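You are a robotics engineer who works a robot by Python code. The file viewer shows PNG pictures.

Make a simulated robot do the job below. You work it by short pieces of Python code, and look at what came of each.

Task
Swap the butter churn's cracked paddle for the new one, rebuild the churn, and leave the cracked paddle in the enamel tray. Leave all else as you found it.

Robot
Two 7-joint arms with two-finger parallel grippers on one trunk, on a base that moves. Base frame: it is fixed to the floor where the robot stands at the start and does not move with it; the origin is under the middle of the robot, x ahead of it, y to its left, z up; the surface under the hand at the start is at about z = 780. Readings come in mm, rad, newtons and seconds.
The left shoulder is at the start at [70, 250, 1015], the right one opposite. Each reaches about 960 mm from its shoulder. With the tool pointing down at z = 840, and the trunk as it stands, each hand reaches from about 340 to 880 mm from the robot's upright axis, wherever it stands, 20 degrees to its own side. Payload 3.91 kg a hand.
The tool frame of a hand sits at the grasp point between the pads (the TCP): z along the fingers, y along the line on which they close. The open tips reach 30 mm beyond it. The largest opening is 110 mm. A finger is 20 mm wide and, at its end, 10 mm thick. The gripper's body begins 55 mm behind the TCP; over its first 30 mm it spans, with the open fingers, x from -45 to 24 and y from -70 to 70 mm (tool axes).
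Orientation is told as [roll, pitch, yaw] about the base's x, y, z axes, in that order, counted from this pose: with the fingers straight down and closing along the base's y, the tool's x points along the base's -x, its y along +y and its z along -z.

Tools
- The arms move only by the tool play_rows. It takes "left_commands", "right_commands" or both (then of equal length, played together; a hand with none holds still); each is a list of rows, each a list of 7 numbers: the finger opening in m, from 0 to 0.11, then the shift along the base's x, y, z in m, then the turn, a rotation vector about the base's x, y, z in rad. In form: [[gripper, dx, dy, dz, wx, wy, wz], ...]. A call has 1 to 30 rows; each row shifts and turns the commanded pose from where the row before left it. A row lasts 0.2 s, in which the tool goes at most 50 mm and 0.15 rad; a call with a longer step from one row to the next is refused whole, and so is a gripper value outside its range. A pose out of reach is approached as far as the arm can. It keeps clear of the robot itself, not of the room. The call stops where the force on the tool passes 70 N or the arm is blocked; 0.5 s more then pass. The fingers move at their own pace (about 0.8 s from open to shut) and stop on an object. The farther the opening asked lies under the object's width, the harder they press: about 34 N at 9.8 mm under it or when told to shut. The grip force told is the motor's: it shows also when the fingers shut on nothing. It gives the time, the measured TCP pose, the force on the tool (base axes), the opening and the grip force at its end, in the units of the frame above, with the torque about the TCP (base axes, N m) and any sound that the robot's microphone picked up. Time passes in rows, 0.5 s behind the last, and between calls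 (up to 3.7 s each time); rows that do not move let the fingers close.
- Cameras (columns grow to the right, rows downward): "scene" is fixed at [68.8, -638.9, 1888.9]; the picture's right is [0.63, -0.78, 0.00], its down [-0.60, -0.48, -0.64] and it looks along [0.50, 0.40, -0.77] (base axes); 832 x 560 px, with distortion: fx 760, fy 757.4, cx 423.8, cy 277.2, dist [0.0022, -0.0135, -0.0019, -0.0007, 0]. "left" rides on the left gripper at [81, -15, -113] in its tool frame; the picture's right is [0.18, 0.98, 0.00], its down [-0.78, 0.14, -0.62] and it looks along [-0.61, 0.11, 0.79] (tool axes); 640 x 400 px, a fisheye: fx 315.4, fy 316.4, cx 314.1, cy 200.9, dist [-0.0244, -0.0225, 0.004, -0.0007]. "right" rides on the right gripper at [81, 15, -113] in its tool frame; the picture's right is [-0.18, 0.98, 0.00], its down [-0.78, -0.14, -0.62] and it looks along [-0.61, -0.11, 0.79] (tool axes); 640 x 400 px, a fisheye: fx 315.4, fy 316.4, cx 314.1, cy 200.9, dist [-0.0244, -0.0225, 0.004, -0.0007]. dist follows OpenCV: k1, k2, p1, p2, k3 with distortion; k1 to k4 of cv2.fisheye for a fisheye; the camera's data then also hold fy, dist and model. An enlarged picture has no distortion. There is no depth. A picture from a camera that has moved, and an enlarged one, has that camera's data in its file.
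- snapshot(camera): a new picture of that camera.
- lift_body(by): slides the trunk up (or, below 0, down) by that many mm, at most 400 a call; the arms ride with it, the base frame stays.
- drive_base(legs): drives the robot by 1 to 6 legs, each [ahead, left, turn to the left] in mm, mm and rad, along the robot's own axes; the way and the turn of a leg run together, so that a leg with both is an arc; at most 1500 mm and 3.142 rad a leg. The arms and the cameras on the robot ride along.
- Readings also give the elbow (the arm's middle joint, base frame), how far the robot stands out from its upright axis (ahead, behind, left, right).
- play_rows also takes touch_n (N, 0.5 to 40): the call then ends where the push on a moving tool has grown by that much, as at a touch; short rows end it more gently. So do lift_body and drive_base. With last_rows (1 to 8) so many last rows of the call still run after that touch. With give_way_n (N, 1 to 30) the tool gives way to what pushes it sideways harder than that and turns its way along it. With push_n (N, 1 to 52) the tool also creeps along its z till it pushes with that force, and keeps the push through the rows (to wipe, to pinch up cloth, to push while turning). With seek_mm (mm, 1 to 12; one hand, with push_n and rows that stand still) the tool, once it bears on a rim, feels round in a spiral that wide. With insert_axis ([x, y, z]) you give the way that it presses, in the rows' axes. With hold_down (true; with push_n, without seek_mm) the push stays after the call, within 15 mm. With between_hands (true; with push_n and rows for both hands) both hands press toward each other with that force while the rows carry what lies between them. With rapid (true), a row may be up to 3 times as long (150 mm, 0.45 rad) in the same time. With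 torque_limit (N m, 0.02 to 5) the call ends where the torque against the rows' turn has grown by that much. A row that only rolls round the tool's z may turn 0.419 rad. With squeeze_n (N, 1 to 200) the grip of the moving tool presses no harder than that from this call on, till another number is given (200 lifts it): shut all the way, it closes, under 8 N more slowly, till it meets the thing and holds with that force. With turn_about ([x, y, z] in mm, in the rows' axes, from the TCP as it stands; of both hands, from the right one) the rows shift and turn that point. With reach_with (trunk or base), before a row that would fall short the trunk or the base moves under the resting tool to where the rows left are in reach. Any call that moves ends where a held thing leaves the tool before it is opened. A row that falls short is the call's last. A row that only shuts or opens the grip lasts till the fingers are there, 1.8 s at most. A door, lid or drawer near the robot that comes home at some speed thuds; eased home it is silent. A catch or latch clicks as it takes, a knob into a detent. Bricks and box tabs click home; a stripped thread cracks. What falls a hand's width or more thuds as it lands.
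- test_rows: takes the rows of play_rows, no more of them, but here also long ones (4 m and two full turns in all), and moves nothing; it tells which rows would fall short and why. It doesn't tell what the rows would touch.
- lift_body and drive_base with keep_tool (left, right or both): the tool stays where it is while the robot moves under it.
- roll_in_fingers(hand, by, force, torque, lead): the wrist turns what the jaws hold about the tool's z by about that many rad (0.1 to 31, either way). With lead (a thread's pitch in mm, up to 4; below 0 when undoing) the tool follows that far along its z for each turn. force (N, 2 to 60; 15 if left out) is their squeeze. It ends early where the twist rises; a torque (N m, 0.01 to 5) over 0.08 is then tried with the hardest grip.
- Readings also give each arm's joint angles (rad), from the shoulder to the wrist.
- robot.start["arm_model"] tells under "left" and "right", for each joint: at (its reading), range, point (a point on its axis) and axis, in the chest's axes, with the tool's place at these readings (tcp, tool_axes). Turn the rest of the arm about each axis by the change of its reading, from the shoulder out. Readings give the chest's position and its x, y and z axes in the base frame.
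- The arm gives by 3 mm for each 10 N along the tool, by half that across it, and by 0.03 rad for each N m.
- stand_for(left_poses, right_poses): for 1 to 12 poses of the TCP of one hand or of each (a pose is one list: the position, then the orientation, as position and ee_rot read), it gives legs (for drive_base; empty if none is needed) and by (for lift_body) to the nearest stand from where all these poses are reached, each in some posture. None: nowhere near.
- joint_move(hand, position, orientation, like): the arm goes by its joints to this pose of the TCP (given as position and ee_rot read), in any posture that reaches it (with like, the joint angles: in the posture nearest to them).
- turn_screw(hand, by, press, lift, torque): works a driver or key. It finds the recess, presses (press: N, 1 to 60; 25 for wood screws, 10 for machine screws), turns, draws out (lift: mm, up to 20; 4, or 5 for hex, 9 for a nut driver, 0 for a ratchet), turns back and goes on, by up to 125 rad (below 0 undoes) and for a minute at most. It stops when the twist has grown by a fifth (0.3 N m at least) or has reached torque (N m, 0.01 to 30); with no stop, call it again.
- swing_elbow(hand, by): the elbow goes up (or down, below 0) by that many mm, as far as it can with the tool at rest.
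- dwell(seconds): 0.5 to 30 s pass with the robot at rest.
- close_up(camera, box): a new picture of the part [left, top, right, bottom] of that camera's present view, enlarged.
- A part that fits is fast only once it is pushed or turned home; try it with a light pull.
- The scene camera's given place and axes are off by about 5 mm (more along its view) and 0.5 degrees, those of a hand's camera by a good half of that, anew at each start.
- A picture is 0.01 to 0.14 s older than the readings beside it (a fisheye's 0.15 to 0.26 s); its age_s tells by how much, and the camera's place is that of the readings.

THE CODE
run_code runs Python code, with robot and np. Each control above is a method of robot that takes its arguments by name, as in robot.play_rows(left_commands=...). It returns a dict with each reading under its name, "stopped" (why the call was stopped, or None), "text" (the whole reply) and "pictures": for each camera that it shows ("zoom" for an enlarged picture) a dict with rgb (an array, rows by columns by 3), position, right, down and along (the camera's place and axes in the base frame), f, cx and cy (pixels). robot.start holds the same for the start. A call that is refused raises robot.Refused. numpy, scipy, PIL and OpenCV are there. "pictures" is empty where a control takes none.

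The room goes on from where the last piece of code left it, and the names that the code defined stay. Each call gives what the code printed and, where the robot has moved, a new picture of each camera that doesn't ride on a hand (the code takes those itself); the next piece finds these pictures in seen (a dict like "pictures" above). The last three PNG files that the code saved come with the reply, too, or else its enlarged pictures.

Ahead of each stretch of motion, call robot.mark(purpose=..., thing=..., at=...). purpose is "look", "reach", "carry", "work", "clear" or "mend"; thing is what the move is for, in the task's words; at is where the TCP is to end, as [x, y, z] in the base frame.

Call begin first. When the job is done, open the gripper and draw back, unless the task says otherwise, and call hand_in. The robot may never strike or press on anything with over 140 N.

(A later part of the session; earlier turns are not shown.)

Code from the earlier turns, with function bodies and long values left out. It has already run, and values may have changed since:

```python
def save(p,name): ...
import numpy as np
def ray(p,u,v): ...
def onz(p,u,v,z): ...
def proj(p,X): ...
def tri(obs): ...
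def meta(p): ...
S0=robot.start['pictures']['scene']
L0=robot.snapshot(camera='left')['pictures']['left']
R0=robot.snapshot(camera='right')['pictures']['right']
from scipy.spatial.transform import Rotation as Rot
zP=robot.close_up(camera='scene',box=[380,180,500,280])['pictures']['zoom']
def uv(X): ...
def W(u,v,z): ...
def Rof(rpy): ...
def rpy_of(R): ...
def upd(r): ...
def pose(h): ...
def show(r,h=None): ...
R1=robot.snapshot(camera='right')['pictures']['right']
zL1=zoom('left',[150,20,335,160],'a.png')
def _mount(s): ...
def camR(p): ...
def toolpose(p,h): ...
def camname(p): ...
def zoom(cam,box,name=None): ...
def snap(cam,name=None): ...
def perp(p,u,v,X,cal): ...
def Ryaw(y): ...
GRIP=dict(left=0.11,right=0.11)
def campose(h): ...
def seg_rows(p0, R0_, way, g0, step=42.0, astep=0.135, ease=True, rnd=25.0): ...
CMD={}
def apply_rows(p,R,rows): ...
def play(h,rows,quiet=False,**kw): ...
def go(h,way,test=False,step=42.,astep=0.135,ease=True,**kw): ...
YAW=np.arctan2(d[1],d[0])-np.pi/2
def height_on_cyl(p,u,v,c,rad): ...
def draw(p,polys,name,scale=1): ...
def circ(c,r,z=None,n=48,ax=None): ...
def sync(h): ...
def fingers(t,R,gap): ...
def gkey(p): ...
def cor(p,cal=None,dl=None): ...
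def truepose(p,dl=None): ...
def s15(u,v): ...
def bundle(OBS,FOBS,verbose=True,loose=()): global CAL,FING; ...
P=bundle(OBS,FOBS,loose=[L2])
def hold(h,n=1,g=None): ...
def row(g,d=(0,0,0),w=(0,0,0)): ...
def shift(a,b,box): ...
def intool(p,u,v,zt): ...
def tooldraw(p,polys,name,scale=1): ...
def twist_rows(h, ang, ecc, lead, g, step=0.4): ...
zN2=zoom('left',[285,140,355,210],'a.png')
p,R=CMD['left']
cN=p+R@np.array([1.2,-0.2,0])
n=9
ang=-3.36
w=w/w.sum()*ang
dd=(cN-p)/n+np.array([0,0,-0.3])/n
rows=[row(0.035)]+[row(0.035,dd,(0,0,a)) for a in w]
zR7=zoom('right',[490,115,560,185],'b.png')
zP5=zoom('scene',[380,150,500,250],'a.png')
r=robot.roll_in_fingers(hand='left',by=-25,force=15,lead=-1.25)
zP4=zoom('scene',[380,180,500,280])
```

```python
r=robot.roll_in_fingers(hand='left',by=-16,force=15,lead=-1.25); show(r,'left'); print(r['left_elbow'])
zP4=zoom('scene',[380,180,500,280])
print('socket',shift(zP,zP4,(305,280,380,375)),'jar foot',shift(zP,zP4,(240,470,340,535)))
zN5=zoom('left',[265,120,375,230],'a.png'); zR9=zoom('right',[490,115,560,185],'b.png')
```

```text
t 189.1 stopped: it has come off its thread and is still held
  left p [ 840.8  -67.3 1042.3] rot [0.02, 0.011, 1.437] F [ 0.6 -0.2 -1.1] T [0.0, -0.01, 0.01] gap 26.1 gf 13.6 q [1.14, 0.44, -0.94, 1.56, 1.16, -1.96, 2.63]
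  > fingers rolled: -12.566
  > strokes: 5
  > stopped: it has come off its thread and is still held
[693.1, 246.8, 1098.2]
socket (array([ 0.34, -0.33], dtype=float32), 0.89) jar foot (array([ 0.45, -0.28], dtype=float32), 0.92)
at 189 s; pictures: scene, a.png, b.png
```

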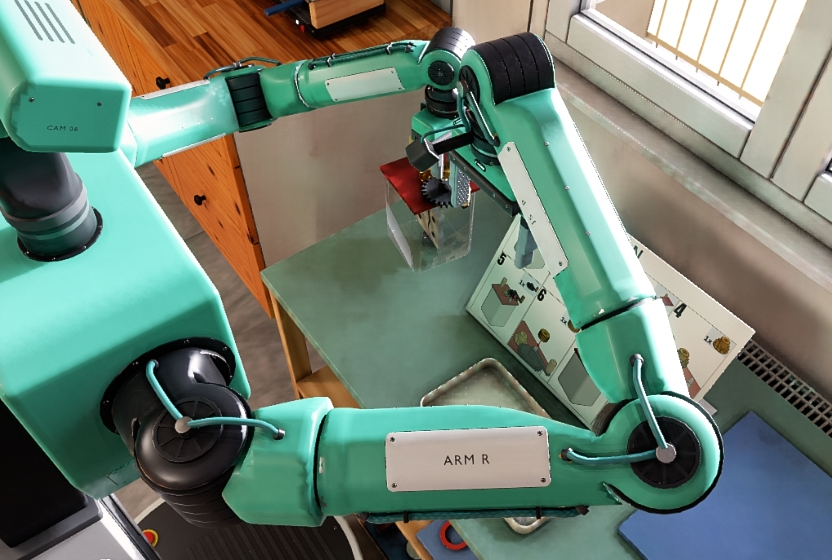

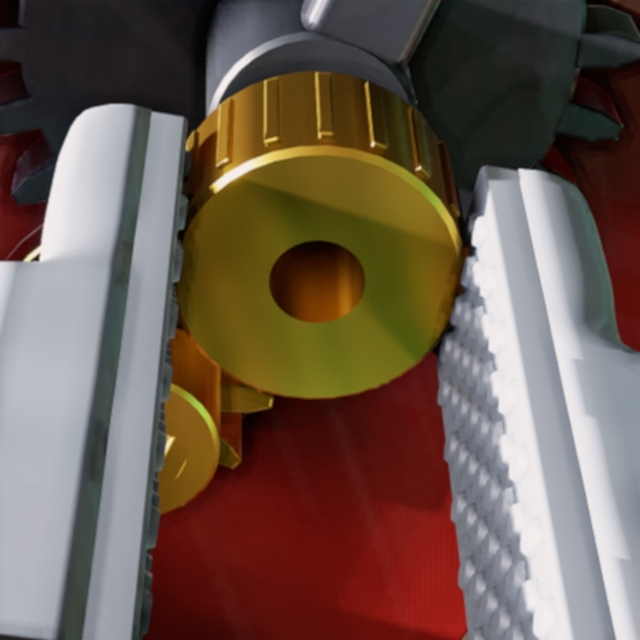

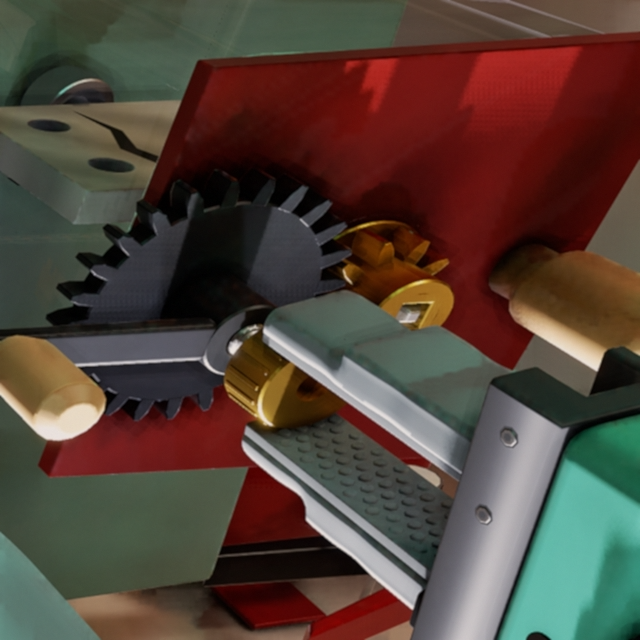

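```python
def seg_rows(p0,R0_,way,g0,step=42.,astep=0.135,ease=True):
    pts=[np.array(p0,float)]+[np.array(w[0],float) for w in way]
    Rs=[R0_]+[w[1] for w in way]; gs=[g0]+[w[2] for w in way]
    rv=[Rot.from_matrix(Rs[i+1]@Rs[i].T).as_rotvec() for i in range(len(way))]
    st=[w[3] if len(w)>3 and w[3] else step for w in way]
    cost=[max(np.linalg.norm(pts[i+1]-pts[i])/st[i],np.linalg.norm(rv[i])/astep,1e-6) for i in range(len(way))]
    cum=np.r_[0,np.cumsum(cost)]; T_=cum[-1]
    if ease and T_>1.5:
        n=int(np.ceil(T_+1.0)); w=np.ones(n); w[0]=0.55; w[-1]=0.45
    else:
        n=max(1,int(np.ceil(T_))); w=np.ones(n)
    ss=np.cumsum(w)/w.sum()*T_
    rows=[];pp=pts[0];Rp=R0_
    for s in ss:
        i=max(min(np.searchsorted(cum,s-1e-9)-1,len(way)-1),0); f=(s-cum[i])/cost[i]
        p=pts[i]+f*(pts[i+1]-pts[i]); R=Rot.from_rotvec(f*rv[i]).as_matrix()@Rs[i]
        rows.append(row(gs[i+1],p-pp,Rot.from_matrix(R@Rp.T).as_rotvec())); pp=p;Rp=R
    return rows
def mk(h,way,step=42.,astep=0.135,ease=True,rest=1):
    ww=[];R=CMD[h][1];g=GRIP[h]
    for w in way:
        R=R if w[1] is None else w[1]; g=g if w[2] is None else w[2]; ww.append((w[0],R,g)+tuple(w[3:]))
    rows=seg_rows(*CMD[h],ww,GRIP[h],step,astep,ease)
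    return rows+[row(g)]*rest
def go(h,way,test=False,step=42.,astep=0.135,ease=True,rest=1,**kw):
    rows=mk(h,way,step,astep,ease,rest)
    if test:
        print(len(rows),'rows',robot.test_rows(**{h+'_commands':rows[:30]})['text']); return rows
    return play(h,rows,**kw)
print('nut in tool',intool(zN5,317,281,17))
print('table', tri([(cor(S0),262,271),(cor(L0),258,64),(cor(R0),549,127)]), tri([(cor(S0),466,310),(cor(R1),418,88),(cor(zL1),172,157)]))
sync('left'); GRIP['left']=0.0; p,R=CMD['left']; print(p,rpy_of(R))
NUTP=W(660,150,0)
way=[(p+[0,0,25],None,0.0,14),(W(720,150,1065),Ryaw(0.8),0.0),(W(665,150,980),Ryaw(0.3),0.0),(NUTP+[0,0,826],Ryaw(-0.28),0.0)]
go('left',way,test=True)
robot.mark(purpose='carry',thing='brass nut to the table',at=[float(x) for x in NUTP+[0,0,812]])
r=go('left',way,squeeze_n=20)
zN6=zoom('left',[265,120,375,230],'a.png'); L7=snap('left','b.png')
```

```text
nut in tool [ 2.57 -0.58 17.  ]
table (array([596.87, 185.2 , 775.78]), [6.3, 5.16, 1.34]) (array([ 770.33, -177.18,  782.03]), [1.08, 1.35, 0.51])
[ 841.64  -66.61 1040.9 ] [0.02 0.01 1.44]
17 rows every row is in reach
t 192.7 stopped: None
  left p [675.3 -28.5 825. ] rot [-0.002, 0.008, -0.284] F [ 0.4  0.2 -0.8] T [0.01, -0.02, -0.01] gap 25.7 gf 19.9 q [1.09, 0.66, -1.61, 1.93, 1.09, -1.4, 1.32]
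  > left joints allow a turn about the tool's z of: [4.538, -2.269]
  cam-pose [676.9  -28.83 824.17] [-0.0021, 0.0074, -0.281]  minus cmd [ 0.56 -2.9  -1.83] [0.0, 0.0077, -0.001]
at 193 s; pictures: scene, a.png, b.png
```

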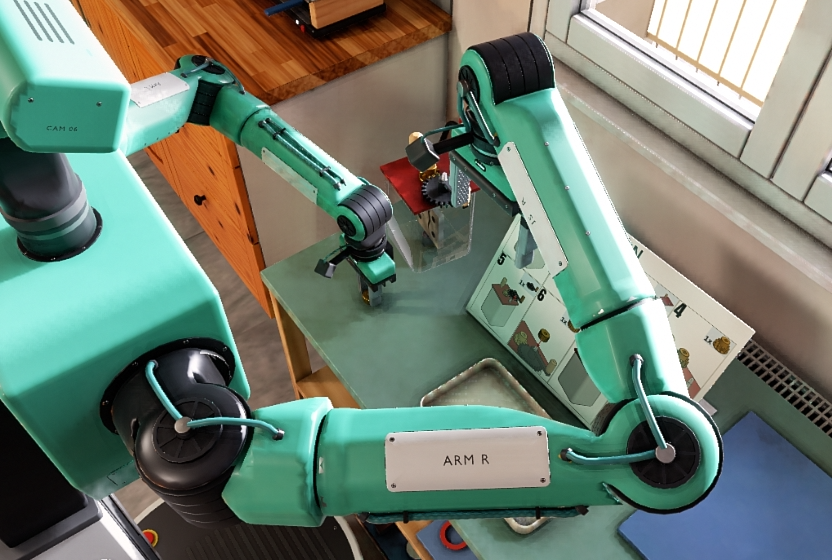

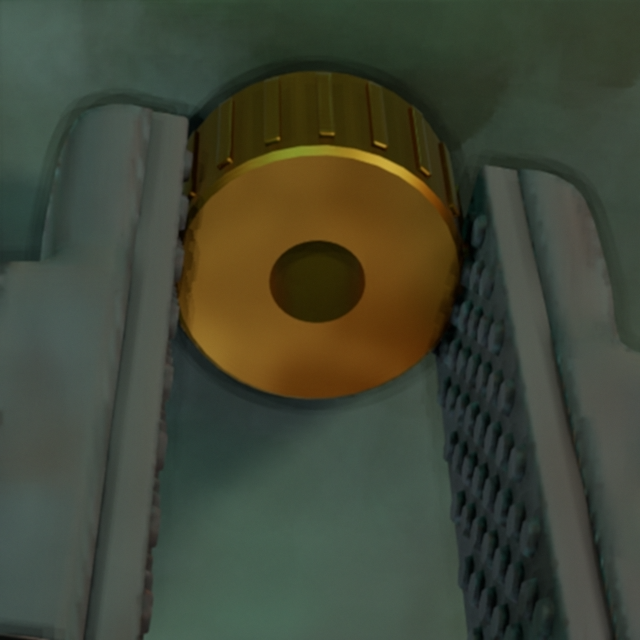

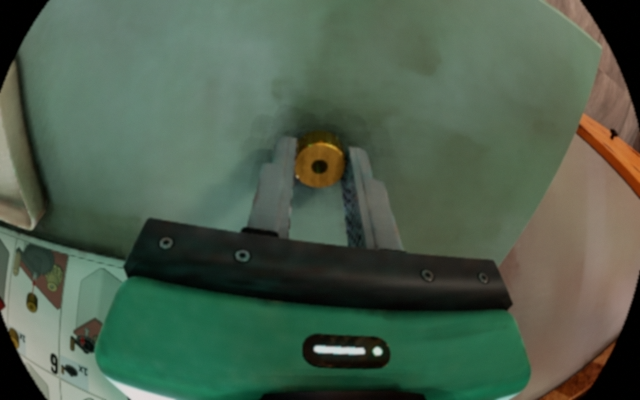

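```python
def meas(h):
    t,R=campose(h); p2,R2=pose(h)
    return (t+p2)/2, Rot.from_matrix([R,R2]).mean().as_matrix()
def sync(h):
    CMD[h]=meas(h); return CMD[h]
r=play('left',[row(0,(0,0,-4),(0,-0.005,0))]+[row(0,(0,0,-3))]*5,touch_n=2.5)
zN7=zoom('left',[265,120,375,230],'a.png')
zS7=zoom('scene',[335,265,415,325],'b.png')
```

```text
t 194.1 stopped: stopped in row 5 (left hand): the force on the tool changed by as much as was asked; the commanded pose now lies on the row's line, as far along as the tool got
  left p [674.6 -27.6 816.8] rot [-0.007, 0.001, -0.281] F [-0.6  0.2  0.5] T [0.0, 0.04, 0.0] gap 25.6 gf 19.8 q [1.07, 0.66, -1.61, 1.92, 1.07, -1.38, 1.31]
  > left joints allow a turn about the tool's z of: [4.538, -2.269]
  > stopped in row 5 (left hand): the force on the tool changed by as much as was asked; the commanded pose now lies on the row's line, as far along as the tool got
  cam-pose [676.59 -27.13 816.96] [-0.0057, 0.0019, -0.2802]  minus cmd [ 0.26 -1.2   9.96] [-0.005, 0.0084, -0.0002]
at 194 s; pictures: scene, a.png, b.png
```

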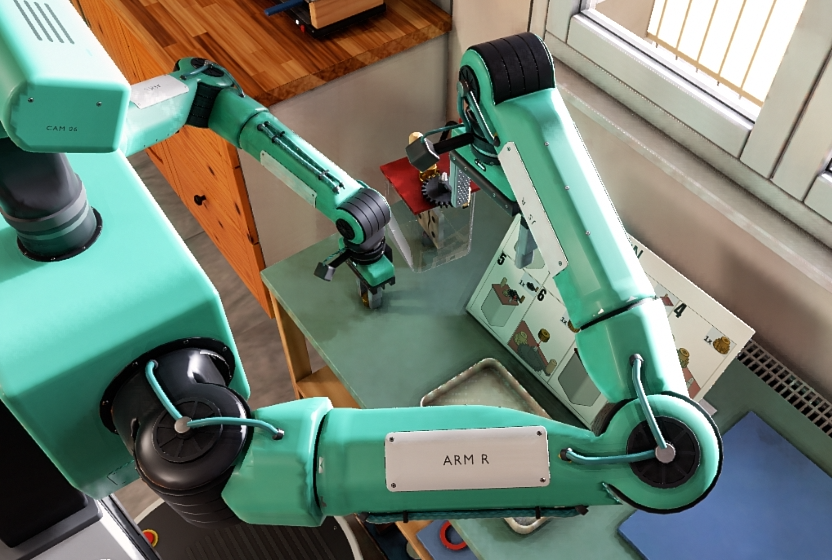

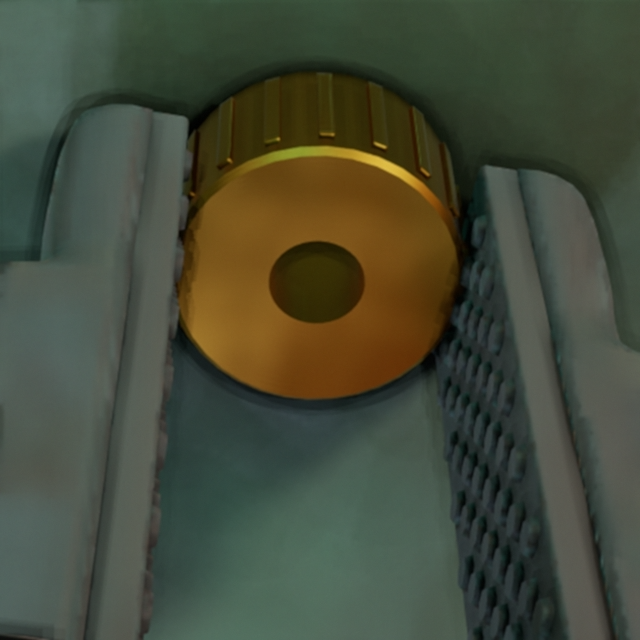

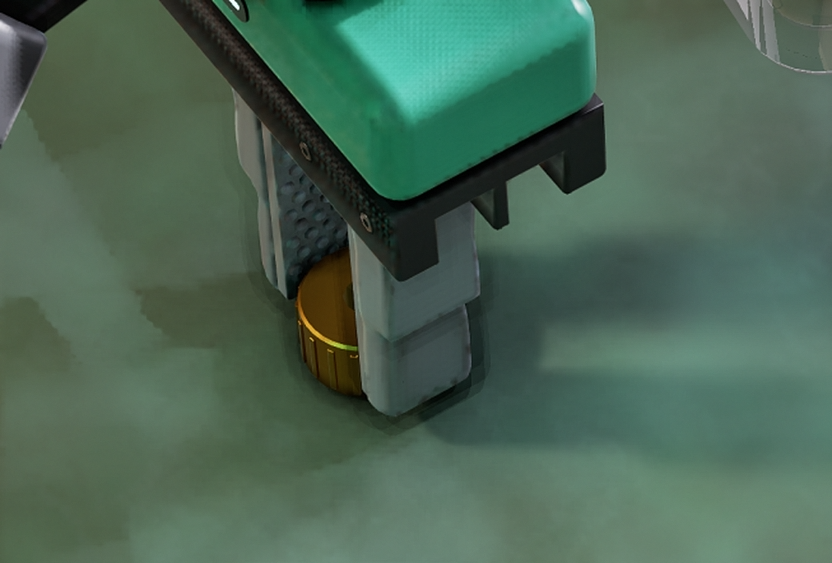

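```python
def play(h,rows,quiet=False,alpha=0.5,**kw):
    r=robot.play_rows(**{h+'_commands':rows},**kw); upd(r); GRIP[h]=rows[-1][0]
    CMD[h]=apply_rows(*CMD[h],rows); t,R=meas(h)
    e=t-CMD[h][0]; w=Rot.from_matrix(R@CMD[h][1].T).as_rotvec()
    if not quiet:
        show(r,h); print('  meas',t,np.round(rpy_of(R),4).tolist(),' minus cmd',e,np.round(w,4).tolist())
    if r['stopped'] or any(k in kw for k in('push_n','give_way_n','seek_mm')): CMD[h]=(t,R)
    else: CMD[h]=(CMD[h][0]+alpha*e,Rot.from_rotvec(alpha*w).as_matrix()@CMD[h][1])
    return r
sync('left'); p,R=CMD['left']; NUT_SET=(p.copy(),R.copy()); print(NUT_SET[0])
robot.mark(purpose='clear',thing='brass nut',at=[float(x) for x in p+[0,0,60]])
r=play('left',[row(0.04),row(0.04)],quiet=True,alpha=0)
zN8=zoom('left',[265,120,375,230]); 
RS=Ryaw(YAW+0.03-np.pi/2)
HOV=np.array([839.5,-67.6,1060.])
way=[(p+[0,0,40],None,0.04,30),(W(675,150,1010),Ryaw(-0.95),0.04),(W(735,150,1068),Ryaw(-1.45),0.04),(HOV,RS,0.04)]
robot.mark(purpose='reach',thing='crank wheel',at=[839.5,-67.6,1002])
r=go('left',way,rest=2)
L8=snap('left'); zL8=zoom('left',[220,20,420,260],'a.png'); zR10=zoom('right',[485,110,575,195],'b.png')
zS8=zoom('scene',[335,265,415,325],'c.png')
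```

```text
[675.6  -27.37 816.88]
t 198.9 stopped: None
  left p [ 838.8  -69.7 1059.1] rot [0.003, -0.008, -1.964] F [ 0.3 -0.5  0.2] T [0.0, 0.01, -0.02] gap 39.7 gf 0.1 q [1.5, 0.55, -1.45, 1.58, 1.51, -1.65, -0.67]
  > left joints allow a turn about the tool's z of: [2.269, -3.665]
  meas [ 839.33  -69.41 1058.83] [0.0042, -0.0082, -1.964]  minus cmd [-0.17 -1.81 -1.17] [-0.0092, -0.0007, 0.0002]
at 199 s; pictures: scene, a.png, b.png, c.png
```

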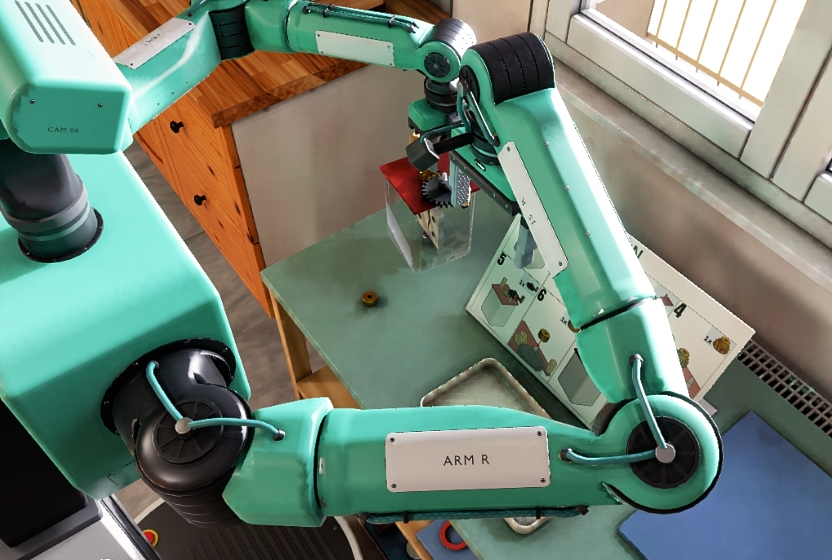

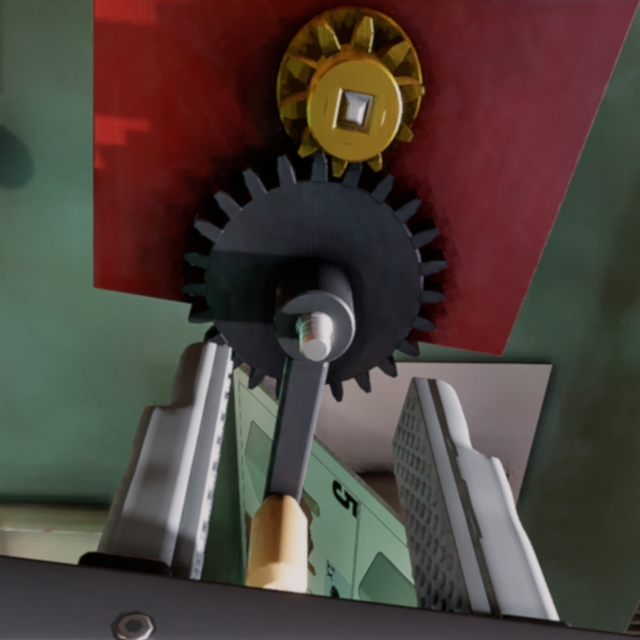

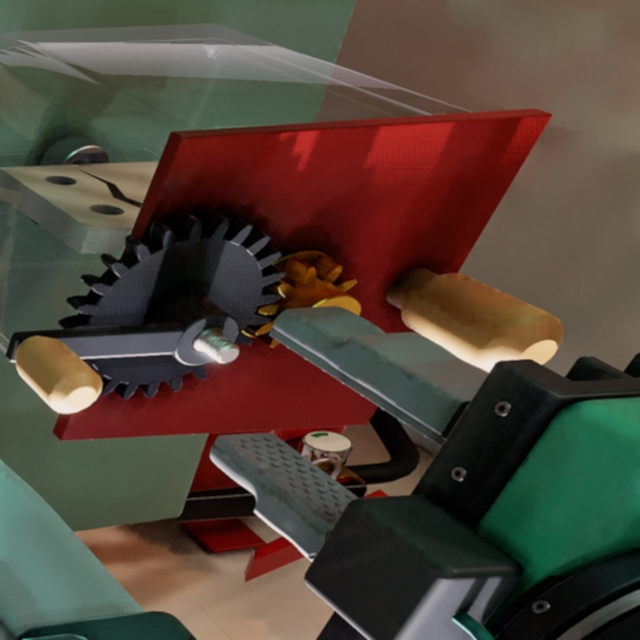

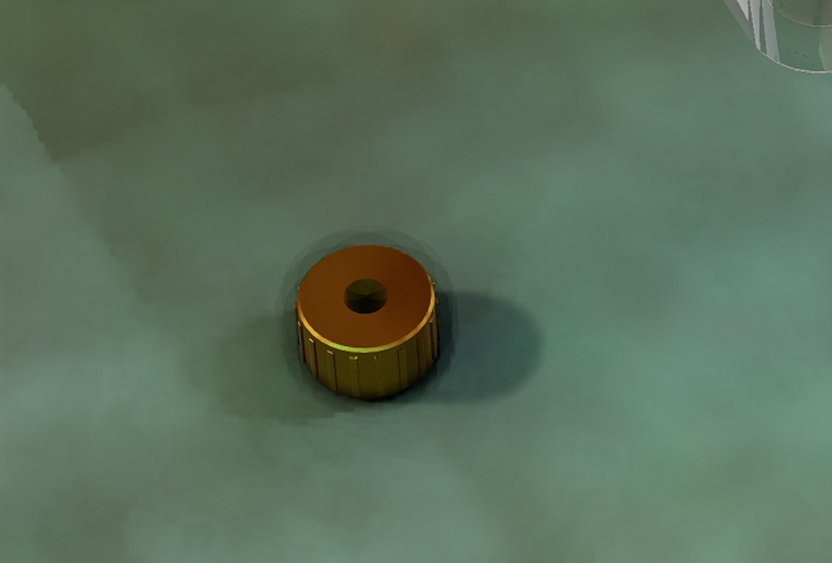

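```python
O2=dict(stud=[(zL8,316,349),(zR10,229,356)],hub=[(zL8,315,325),(zR10,207,341)],cNR=[(zL8,94,286),(zR10,181,137)],cFR=[(zL8,502,355),(zR10,62,440)])
Q={}
for k,o in O2.items():
    Q[k],e=tri([(cor(p),u,v) for p,u,v in o]); print(k,Q[k],e)
t,R=truepose(L8)
print('hub via left only',onz(cor(zL8),315,325,993.3),'stud',onz(cor(zL8),316,349,1005.5),'tip',onz(cor(zL8),355,110,983.4))
print('crank knob',onz(cor(zR10),82,398,1029.6),'hub R',onz(cor(zR10),207,341,993.3))
print('hub r',np.linalg.norm(onz(cor(zL8),275,322,993.3)-onz(cor(zL8),355,330,993.3))/2)
print('hub in tool',R.T@(onz(cor(zL8),315,325,993.3)-t))
print('nut on table',onz(cor(zS8),366,296,799), NUT_SET[0]+NUT_SET[1]@np.array([2.6,-0.5,17]))
```

```text
stud [ 840.67  -68.42 1005.45] [0.1, 0.1]
hub [840.89 -68.21 992.19] [0.15, 0.15]
cNR [772.96 -56.62 956.49] [0.42, 0.42]
cFR [ 896.04 -107.73  957.29] [0.45, 0.45]
hub via left only [840.87 -67.59 993.3 ] stud [ 840.75  -68.48 1005.5 ] tip [860.45 -20.71 983.4 ]
crank knob [ 814.68 -130.32 1029.6 ] hub R [840.09 -68.91 993.3 ]
hub r 10.840925922496309
hub in tool [ 2.34 -0.   65.25]
nut on table [673.2  -29.32 799.  ] [672.91 -27.22 799.89]
at 199 s; pictures: none, as the robot has not moved
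```

```python
RS=Ryaw(-1.969)
r=go('left',[(np.array([840.8,-67.8,1003.]),RS,0.036)],step=25,rest=2)
L9=snap('left'); zL9=zoom('left',[220,40,420,260]); t,R=truepose(L9)
tooldraw(zL9,[circ([0,0,t[2]-992.5],11),circ([0,0,t[2]-1005.5],3)],'a.png',1.5)
zR11=zoom('right',[490,115,560,185]); draw(zR11,fingers(t,R,r['left_finger_gap'])+[[Q['stud']],[Q['cNR']],[Q['cFR']]],'b.png',1.5)
```

```text
t 200.2 stopped: None
  left p [ 840.2  -68.4 1003.4] rot [0.003, 0.004, -1.973] F [ 0.3 -0.8  0.6] T [0.01, 0.0, 0.0] gap 35.6 gf 0.0 q [1.43, 0.55, -1.49, 1.56, 1.44, -1.57, -0.69]
  > left joints allow a turn about the tool's z of: [2.269, -3.665]
  meas [ 841.34  -68.15 1003.32] [0.0024, 0.0038, -1.9724]  minus cmd [ 0.54 -0.35  0.32] [0.0025, -0.0037, -0.0034]
at 200 s; pictures: scene, a.png, b.png
```

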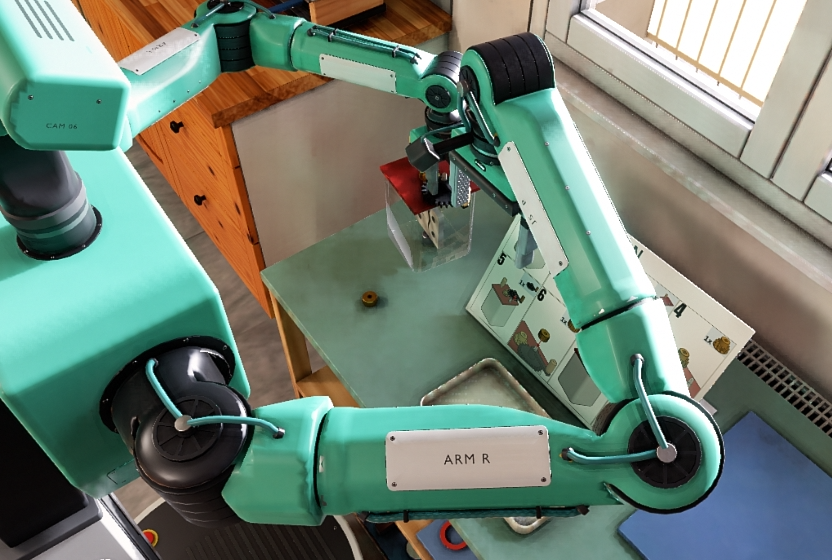

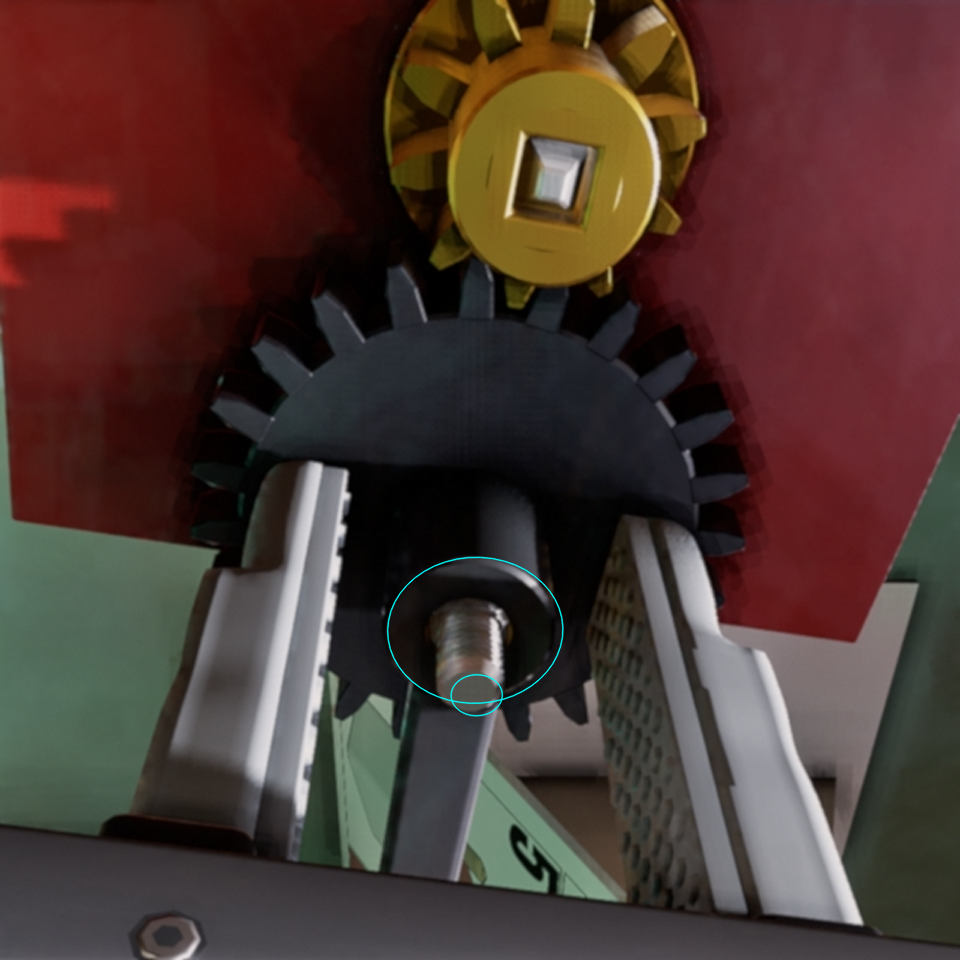

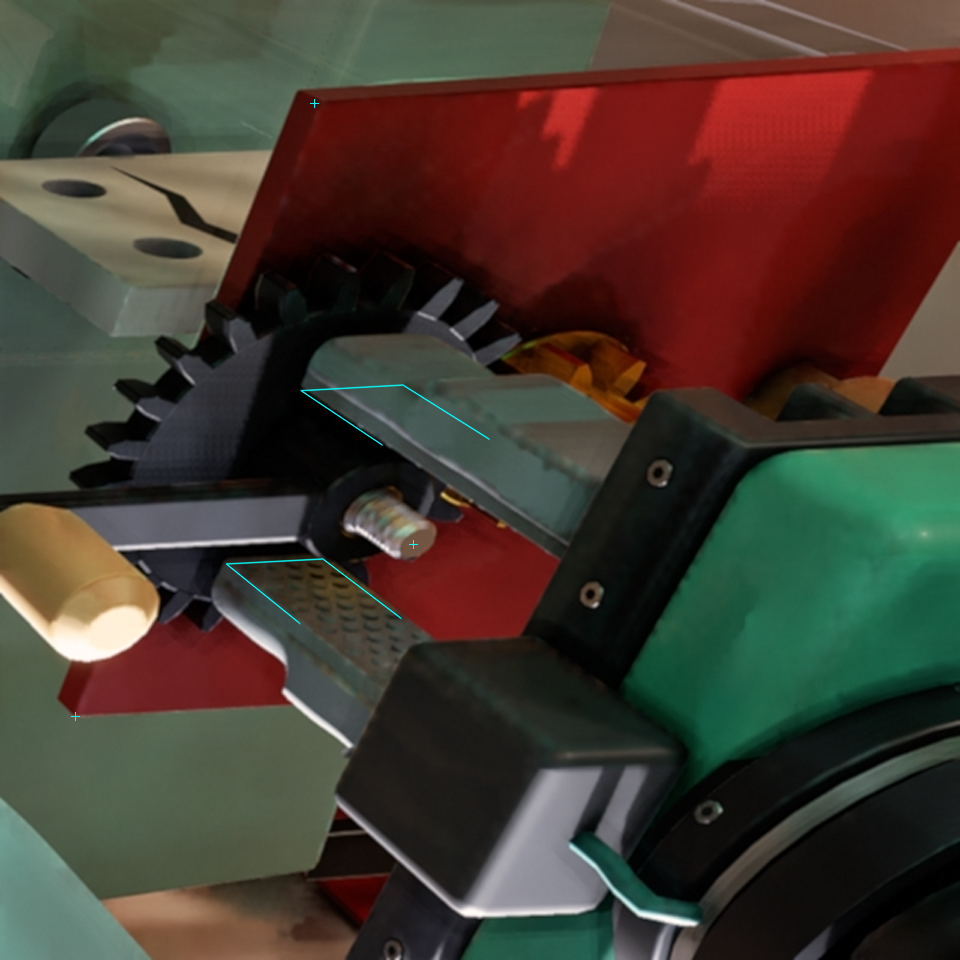

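```python
r=play('left',[row(0.0),row(0.0),row(0.0)],squeeze_n=200,alpha=0)
WH_REF=dict(pose=meas('left'),cmd=CMD['left'],z=zoom('left',[220,40,420,260]),full=snap('left'),zr=zoom('right',[490,115,560,185]))
robot.mark(purpose='carry',thing='crank wheel to the table',at=[float(x) for x in W(660,10,826)])
r=play('left',[row(0,(0,0,4))]+[row(0,(0,0,9))]*6+[row(0)],touch_n=7)
zL10=zoom('left',[220,40,420,260],'a.png'); zR12=zoom('right',[485,110,585,205],'b.png')
```

```text
t 201.2 stopped: None
  left p [ 841.4  -68.2 1004.3] rot [0.002, 0.004, -1.973] F [-1.1  0.6 -1. ] T [0.04, 0.01, 0.03] gap 21.5 gf 33.7 q [1.43, 0.55, -1.49, 1.56, 1.44, -1.57, -0.69]
  > left joints allow a turn about the tool's z of: [2.269, -3.665]
  meas [ 841.59  -68.1  1003.8 ] [0.001, 0.0038, -1.9724]  minus cmd [ 0.52 -0.12  0.64] [0.0019, -0.0006, -0.0017]
t 203.9 stopped: None
  left p [ 839.3  -67.3 1063.9] rot [0.002, 0.004, -1.973] F [ 0.   0.5 -3.9] T [0.03, -0.01, -0.01] gap 21.5 gf 34.0 q [1.5, 0.55, -1.44, 1.57, 1.5, -1.66, -0.68]
  > left joints allow a turn about the tool's z of: [2.269, -3.665]
  meas [ 840.35  -67.97 1062.69] [0.0003, 0.0032, -1.9729]  minus cmd [-0.72  0.01  1.53] [0.0016, 0.0003, -0.0022]
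at 204 s; pictures: scene, a.png, b.png
```

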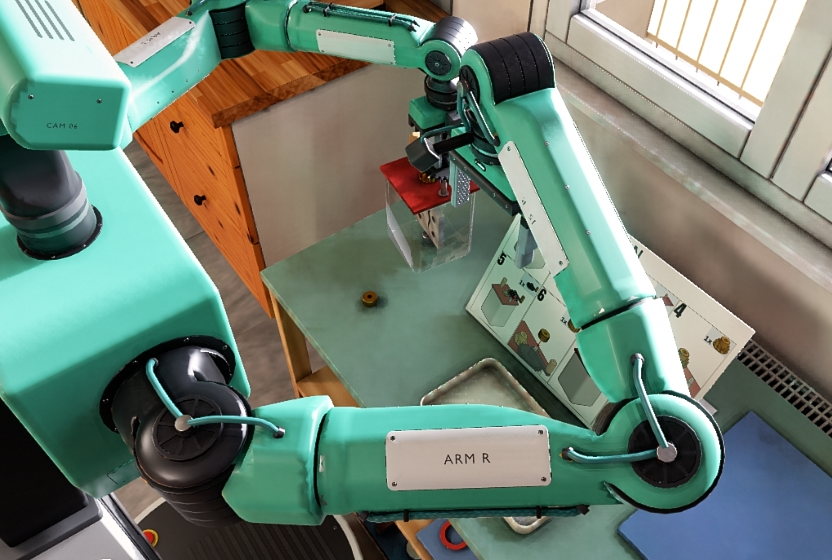

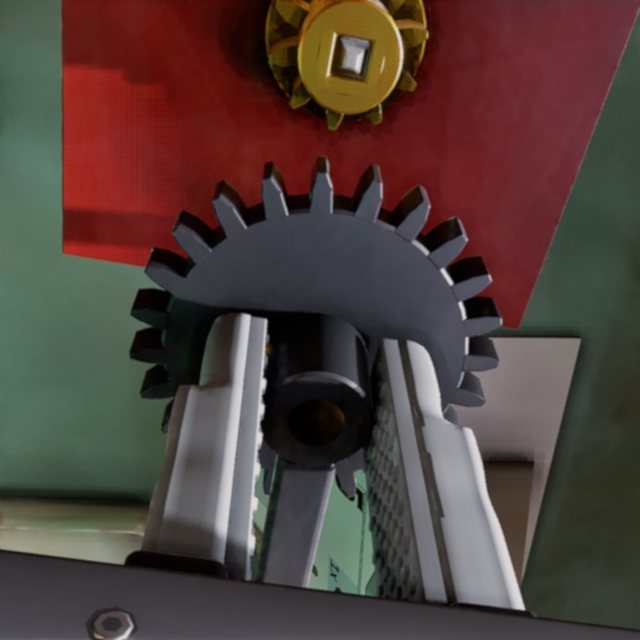

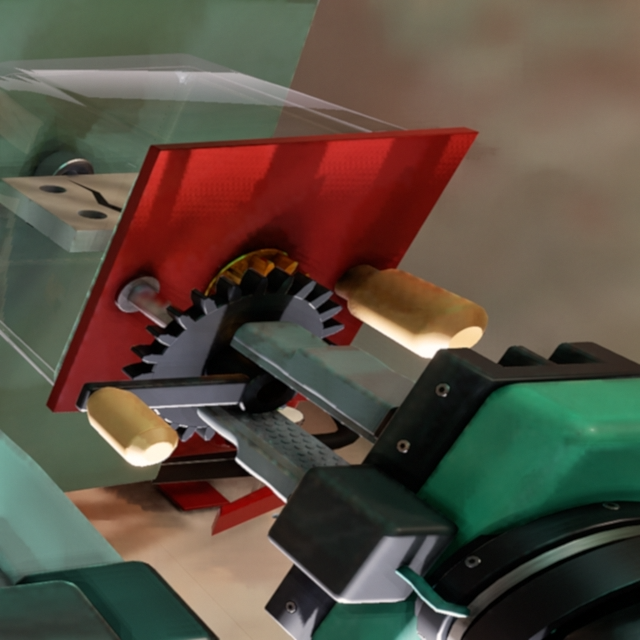

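```python
WH_UP=dict(pose=meas('left'),z=zL10)
WHP=W(660,10,0)
r=go('left',[(W(705,125,1063),None,0.0),(W(665,50,975),None,0.0),(WHP+[0,0,837],None,0.0)],rest=0)
r=play('left',[row(0,(0,0,-3))]*5,touch_n=4)
zL11=zoom('left',[220,40,420,260],'a.png')
print(shift(zL10,zL11,(140,150,500,300)))
```

```text
t 206.7 stopped: None
  left p [ 639.7 -161.3  835.6] rot [0.002, 0.004, -1.973] F [ 0.  -0.6 -3.3] T [0.04, 0.0, 0.0] gap 21.5 gf 33.5 q [1.19, 0.32, -1.7, 1.78, 1.15, -1.41, -0.18]
  > left joints allow a turn about the tool's z of: [2.793, -3.665]
  meas [ 639.89 -160.53  835.17] [0.0017, 0.0044, -1.9717]  minus cmd [-0.21  0.63 -1.83] [0.0013, -0.0015, 0.0001]
t 208.6 stopped: stopped in row 5 (left hand): the force on the tool changed by as much as was asked; the commanded pose now lies on the row's line, as far along as the tool got
  left p [ 639.4 -160.6  823.5] rot [0.002, 0.004, -1.973] F [-0.2  0.5 -3.5] T [0.02, 0.02, -0.01] gap 21.5 gf 34.0 q [1.17, 0.32, -1.71, 1.76, 1.14, -1.4, -0.19]
  > left joints allow a turn about the tool's z of: [2.967, -3.84]
  > stopped in row 5 (left hand): the force on the tool changed by as much as was asked; the commanded pose now lies on the row's line, as far along as the tool got
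  meas [ 640.59 -160.75  823.53] [0.0008, 0.0041, -1.9729]  minus cmd [0.6  0.09 2.45] [0.0007, 0.0002, -0.0012]
(array([-0.38, -0.27], dtype=float32), 0.39)
at 209 s; pictures: scene, a.png
```

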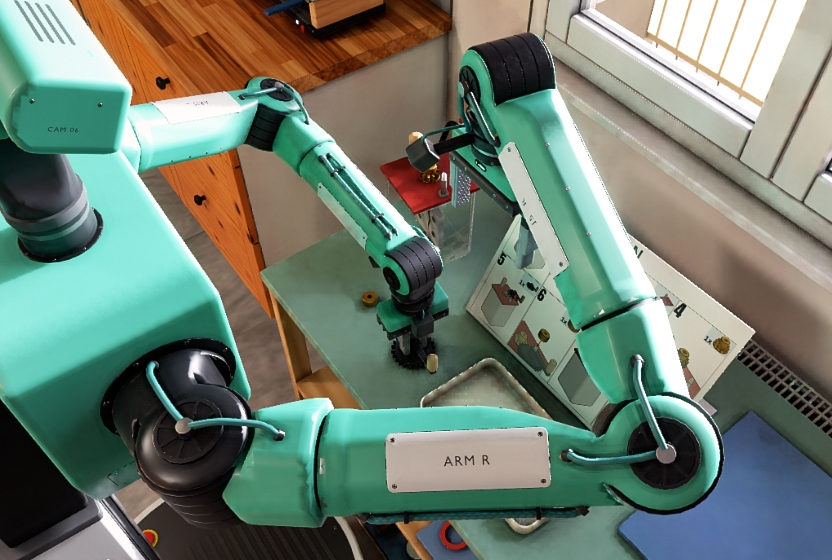

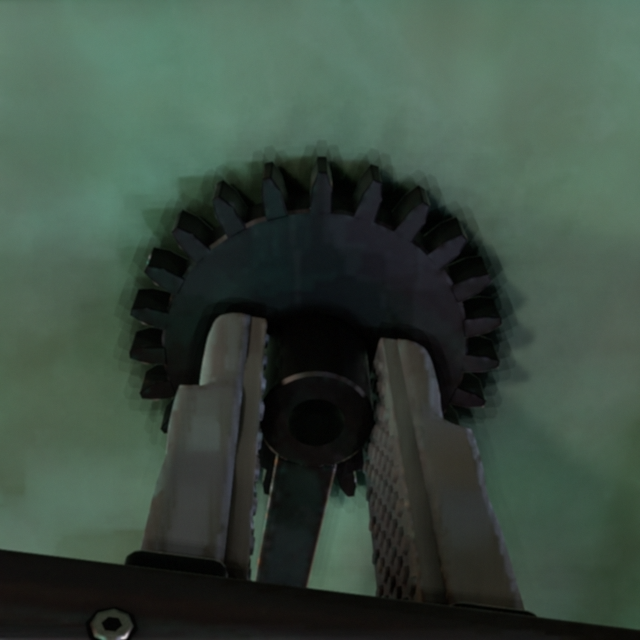

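```python
r=play('left',[row(0,(0,0,-1.2)),row(0),row(0.038),row(0.038)],alpha=0.5)
WH_SET=dict(pose=meas('left'),z=zoom('left',[220,40,420,260]))
p,R=CMD['left']
robot.mark(purpose='reach',thing='brass pinion',at=[860.4,-20.7,1001.5])
way=[(p+[0,0,45],None,0.038,30),(W(672,70,985),None,0.038),(W(730,150,1060),None,0.038),(np.array([860.4,-20.7,1052.]),RS,0.038)]
r=go('left',way,rest=2)
L12=snap('left'); zL12=zoom('left',[220,20,420,260],'a.png'); zR13=zoom('right',[485,110,585,205],'b.png')
zS12=zoom('scene',[385,320,455,380],'c.png')
```

```text
t 209.7 stopped: None
  left p [ 638.8 -160.1  821. ] rot [0.001, 0.001, -1.973] F [ 0.9 -0.9 -1.2] T [-0.01, -0.02, 0.01] gap 37.6 gf 0.0 q [1.17, 0.32, -1.71, 1.76, 1.13, -1.39, -0.19]
  > left joints allow a turn about the tool's z of: [2.967, -3.84]
  meas [ 639.7  -159.64  820.81] [0.0006, 0.0004, -1.9727]  minus cmd [-0.89  1.11 -1.52] [-0.0033, 0.0016, 0.0002]
t 212.9 stopped: None
  left p [ 861.4  -20.9 1052.4] rot [-0.002, -0.001, -1.966] F [ 0.2 -0.1  0.2] T [0.0, -0.03, 0.0] gap 37.6 gf 0.1 q [1.5, 0.64, -1.45, 1.57, 1.51, -1.65, -0.76]
  > left joints allow a turn about the tool's z of: [2.094, -3.665]
  meas [ 861.52  -21.38 1053.16] [-0.0025, -0.0015, -1.9658]  minus cmd [ 1.12 -0.68  1.16] [-0.0004, 0.0029, 0.0032]
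at 213 s; pictures: scene, a.png, b.png, c.png
```

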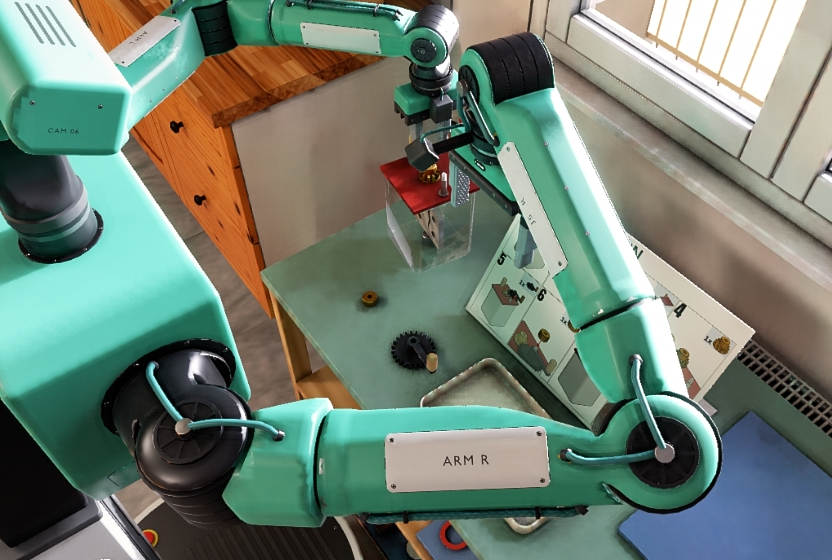

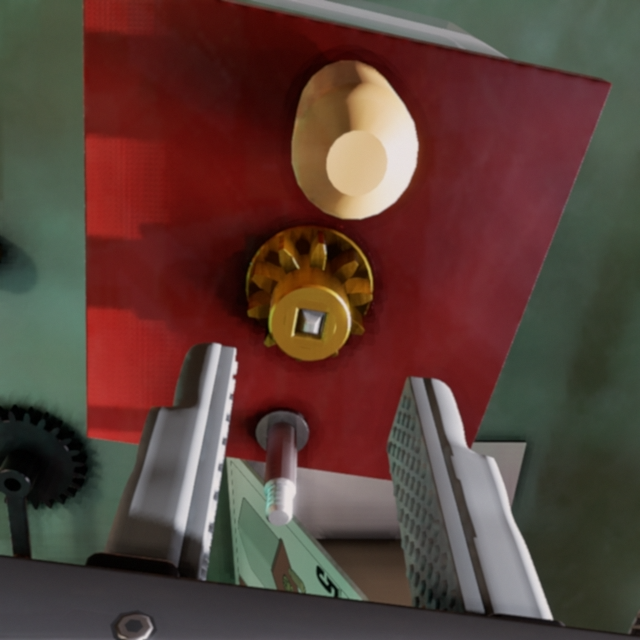

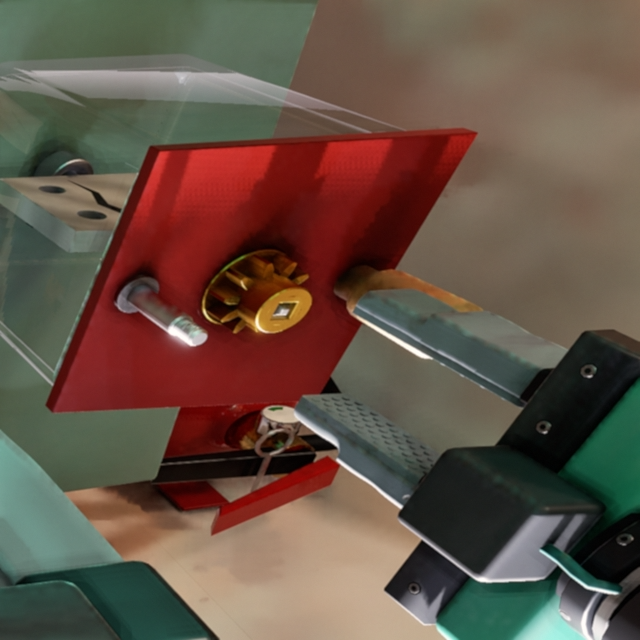

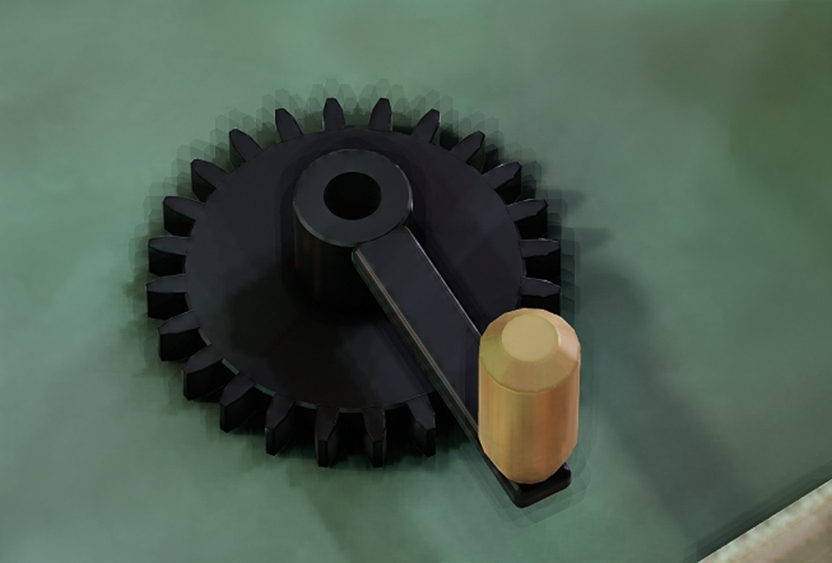

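```python
O3=dict(stud=[(zL12,279,518),(zR13,200,338)],pin=[(zL12,310,323),(zR13,284,311)],cNR=[(zL12,88,437),(zR13,159,150)],sbase=[(zL12,282,431),(zR13,138,295)],knob=[(zL12,357,163),(zR10,543,351)])
for k,o in O3.items():
    Q[k],e=tri([(cor(p),u,v) for p,u,v in o]); print(k,Q[k],e)
print('cFL',onz(cor(zL12),611,84,956.6),'cNL',onz(cor(zR13),478,132,956.6),'cFR',onz(cor(zR13),52,412,956.6))
print('pin left only',onz(cor(zL12),310,323,983.4),'knob',onz(cor(zL12),357,163,1017.3))
pc=onz(cor(zL12),310,323,983.4)
r=go('left',[(np.r_[(pc[:2]+Q['pin'][:2])/2,1002.],RS,0.038)],step=25,rest=2)
L13=snap('left'); zL13=zoom('left',[250,90,390,230]); t,R=truepose(L13)
tooldraw(zL13,[circ([0,0,t[2]-983.4],10.9),[[0,0,t[2]-983.4]]],'a.png',1.5)
zR14=zoom('right',[490,115,560,185]); draw(zR14,fingers(t,R,r['left_finger_gap'])+[[Q['stud']],[Q['cNR']],[Q['cFR']]],'b.png',1.5)
```

```text
stud [ 840.16  -68.05 1006.41] [1.16, 1.16]
pin [860.41 -20.57 984.23] [0.4, 0.4]
cNR [772.5  -56.62 958.24] [1.28, 1.28]
sbase [840.42 -67.59 960.77] [0.58, 0.58]
knob [ 879.08   25.91 1018.51] [1.05, 1.05]
cFL [948.11  14.75 956.6 ] cNL [825.66  68.7  956.6 ] cFR [ 895.32 -107.53  956.6 ]
pin left only [860.62 -21.23 983.4 ] knob [ 879.87   24.88 1017.3 ]
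t 214.1 stopped: None
  left p [ 861.2  -20.8 1001. ] rot [-0.004, -0.002, -1.965] F [ 0.7 -0.1 -0.1] T [0.06, 0.01, 0.02] gap 37.6 gf 0.1 q [1.43, 0.64, -1.49, 1.56, 1.46, -1.57, -0.77]
  > left joints allow a turn about the tool's z of: [2.094, -3.84]
  meas [ 861.92  -21.44 1000.59] [-0.003, -0.0017, -1.9642]  minus cmd [ 1.4  -0.54 -1.41] [-0.0004, 0.0034, 0.0048]
at 214 s; pictures: scene, a.png, b.png
```

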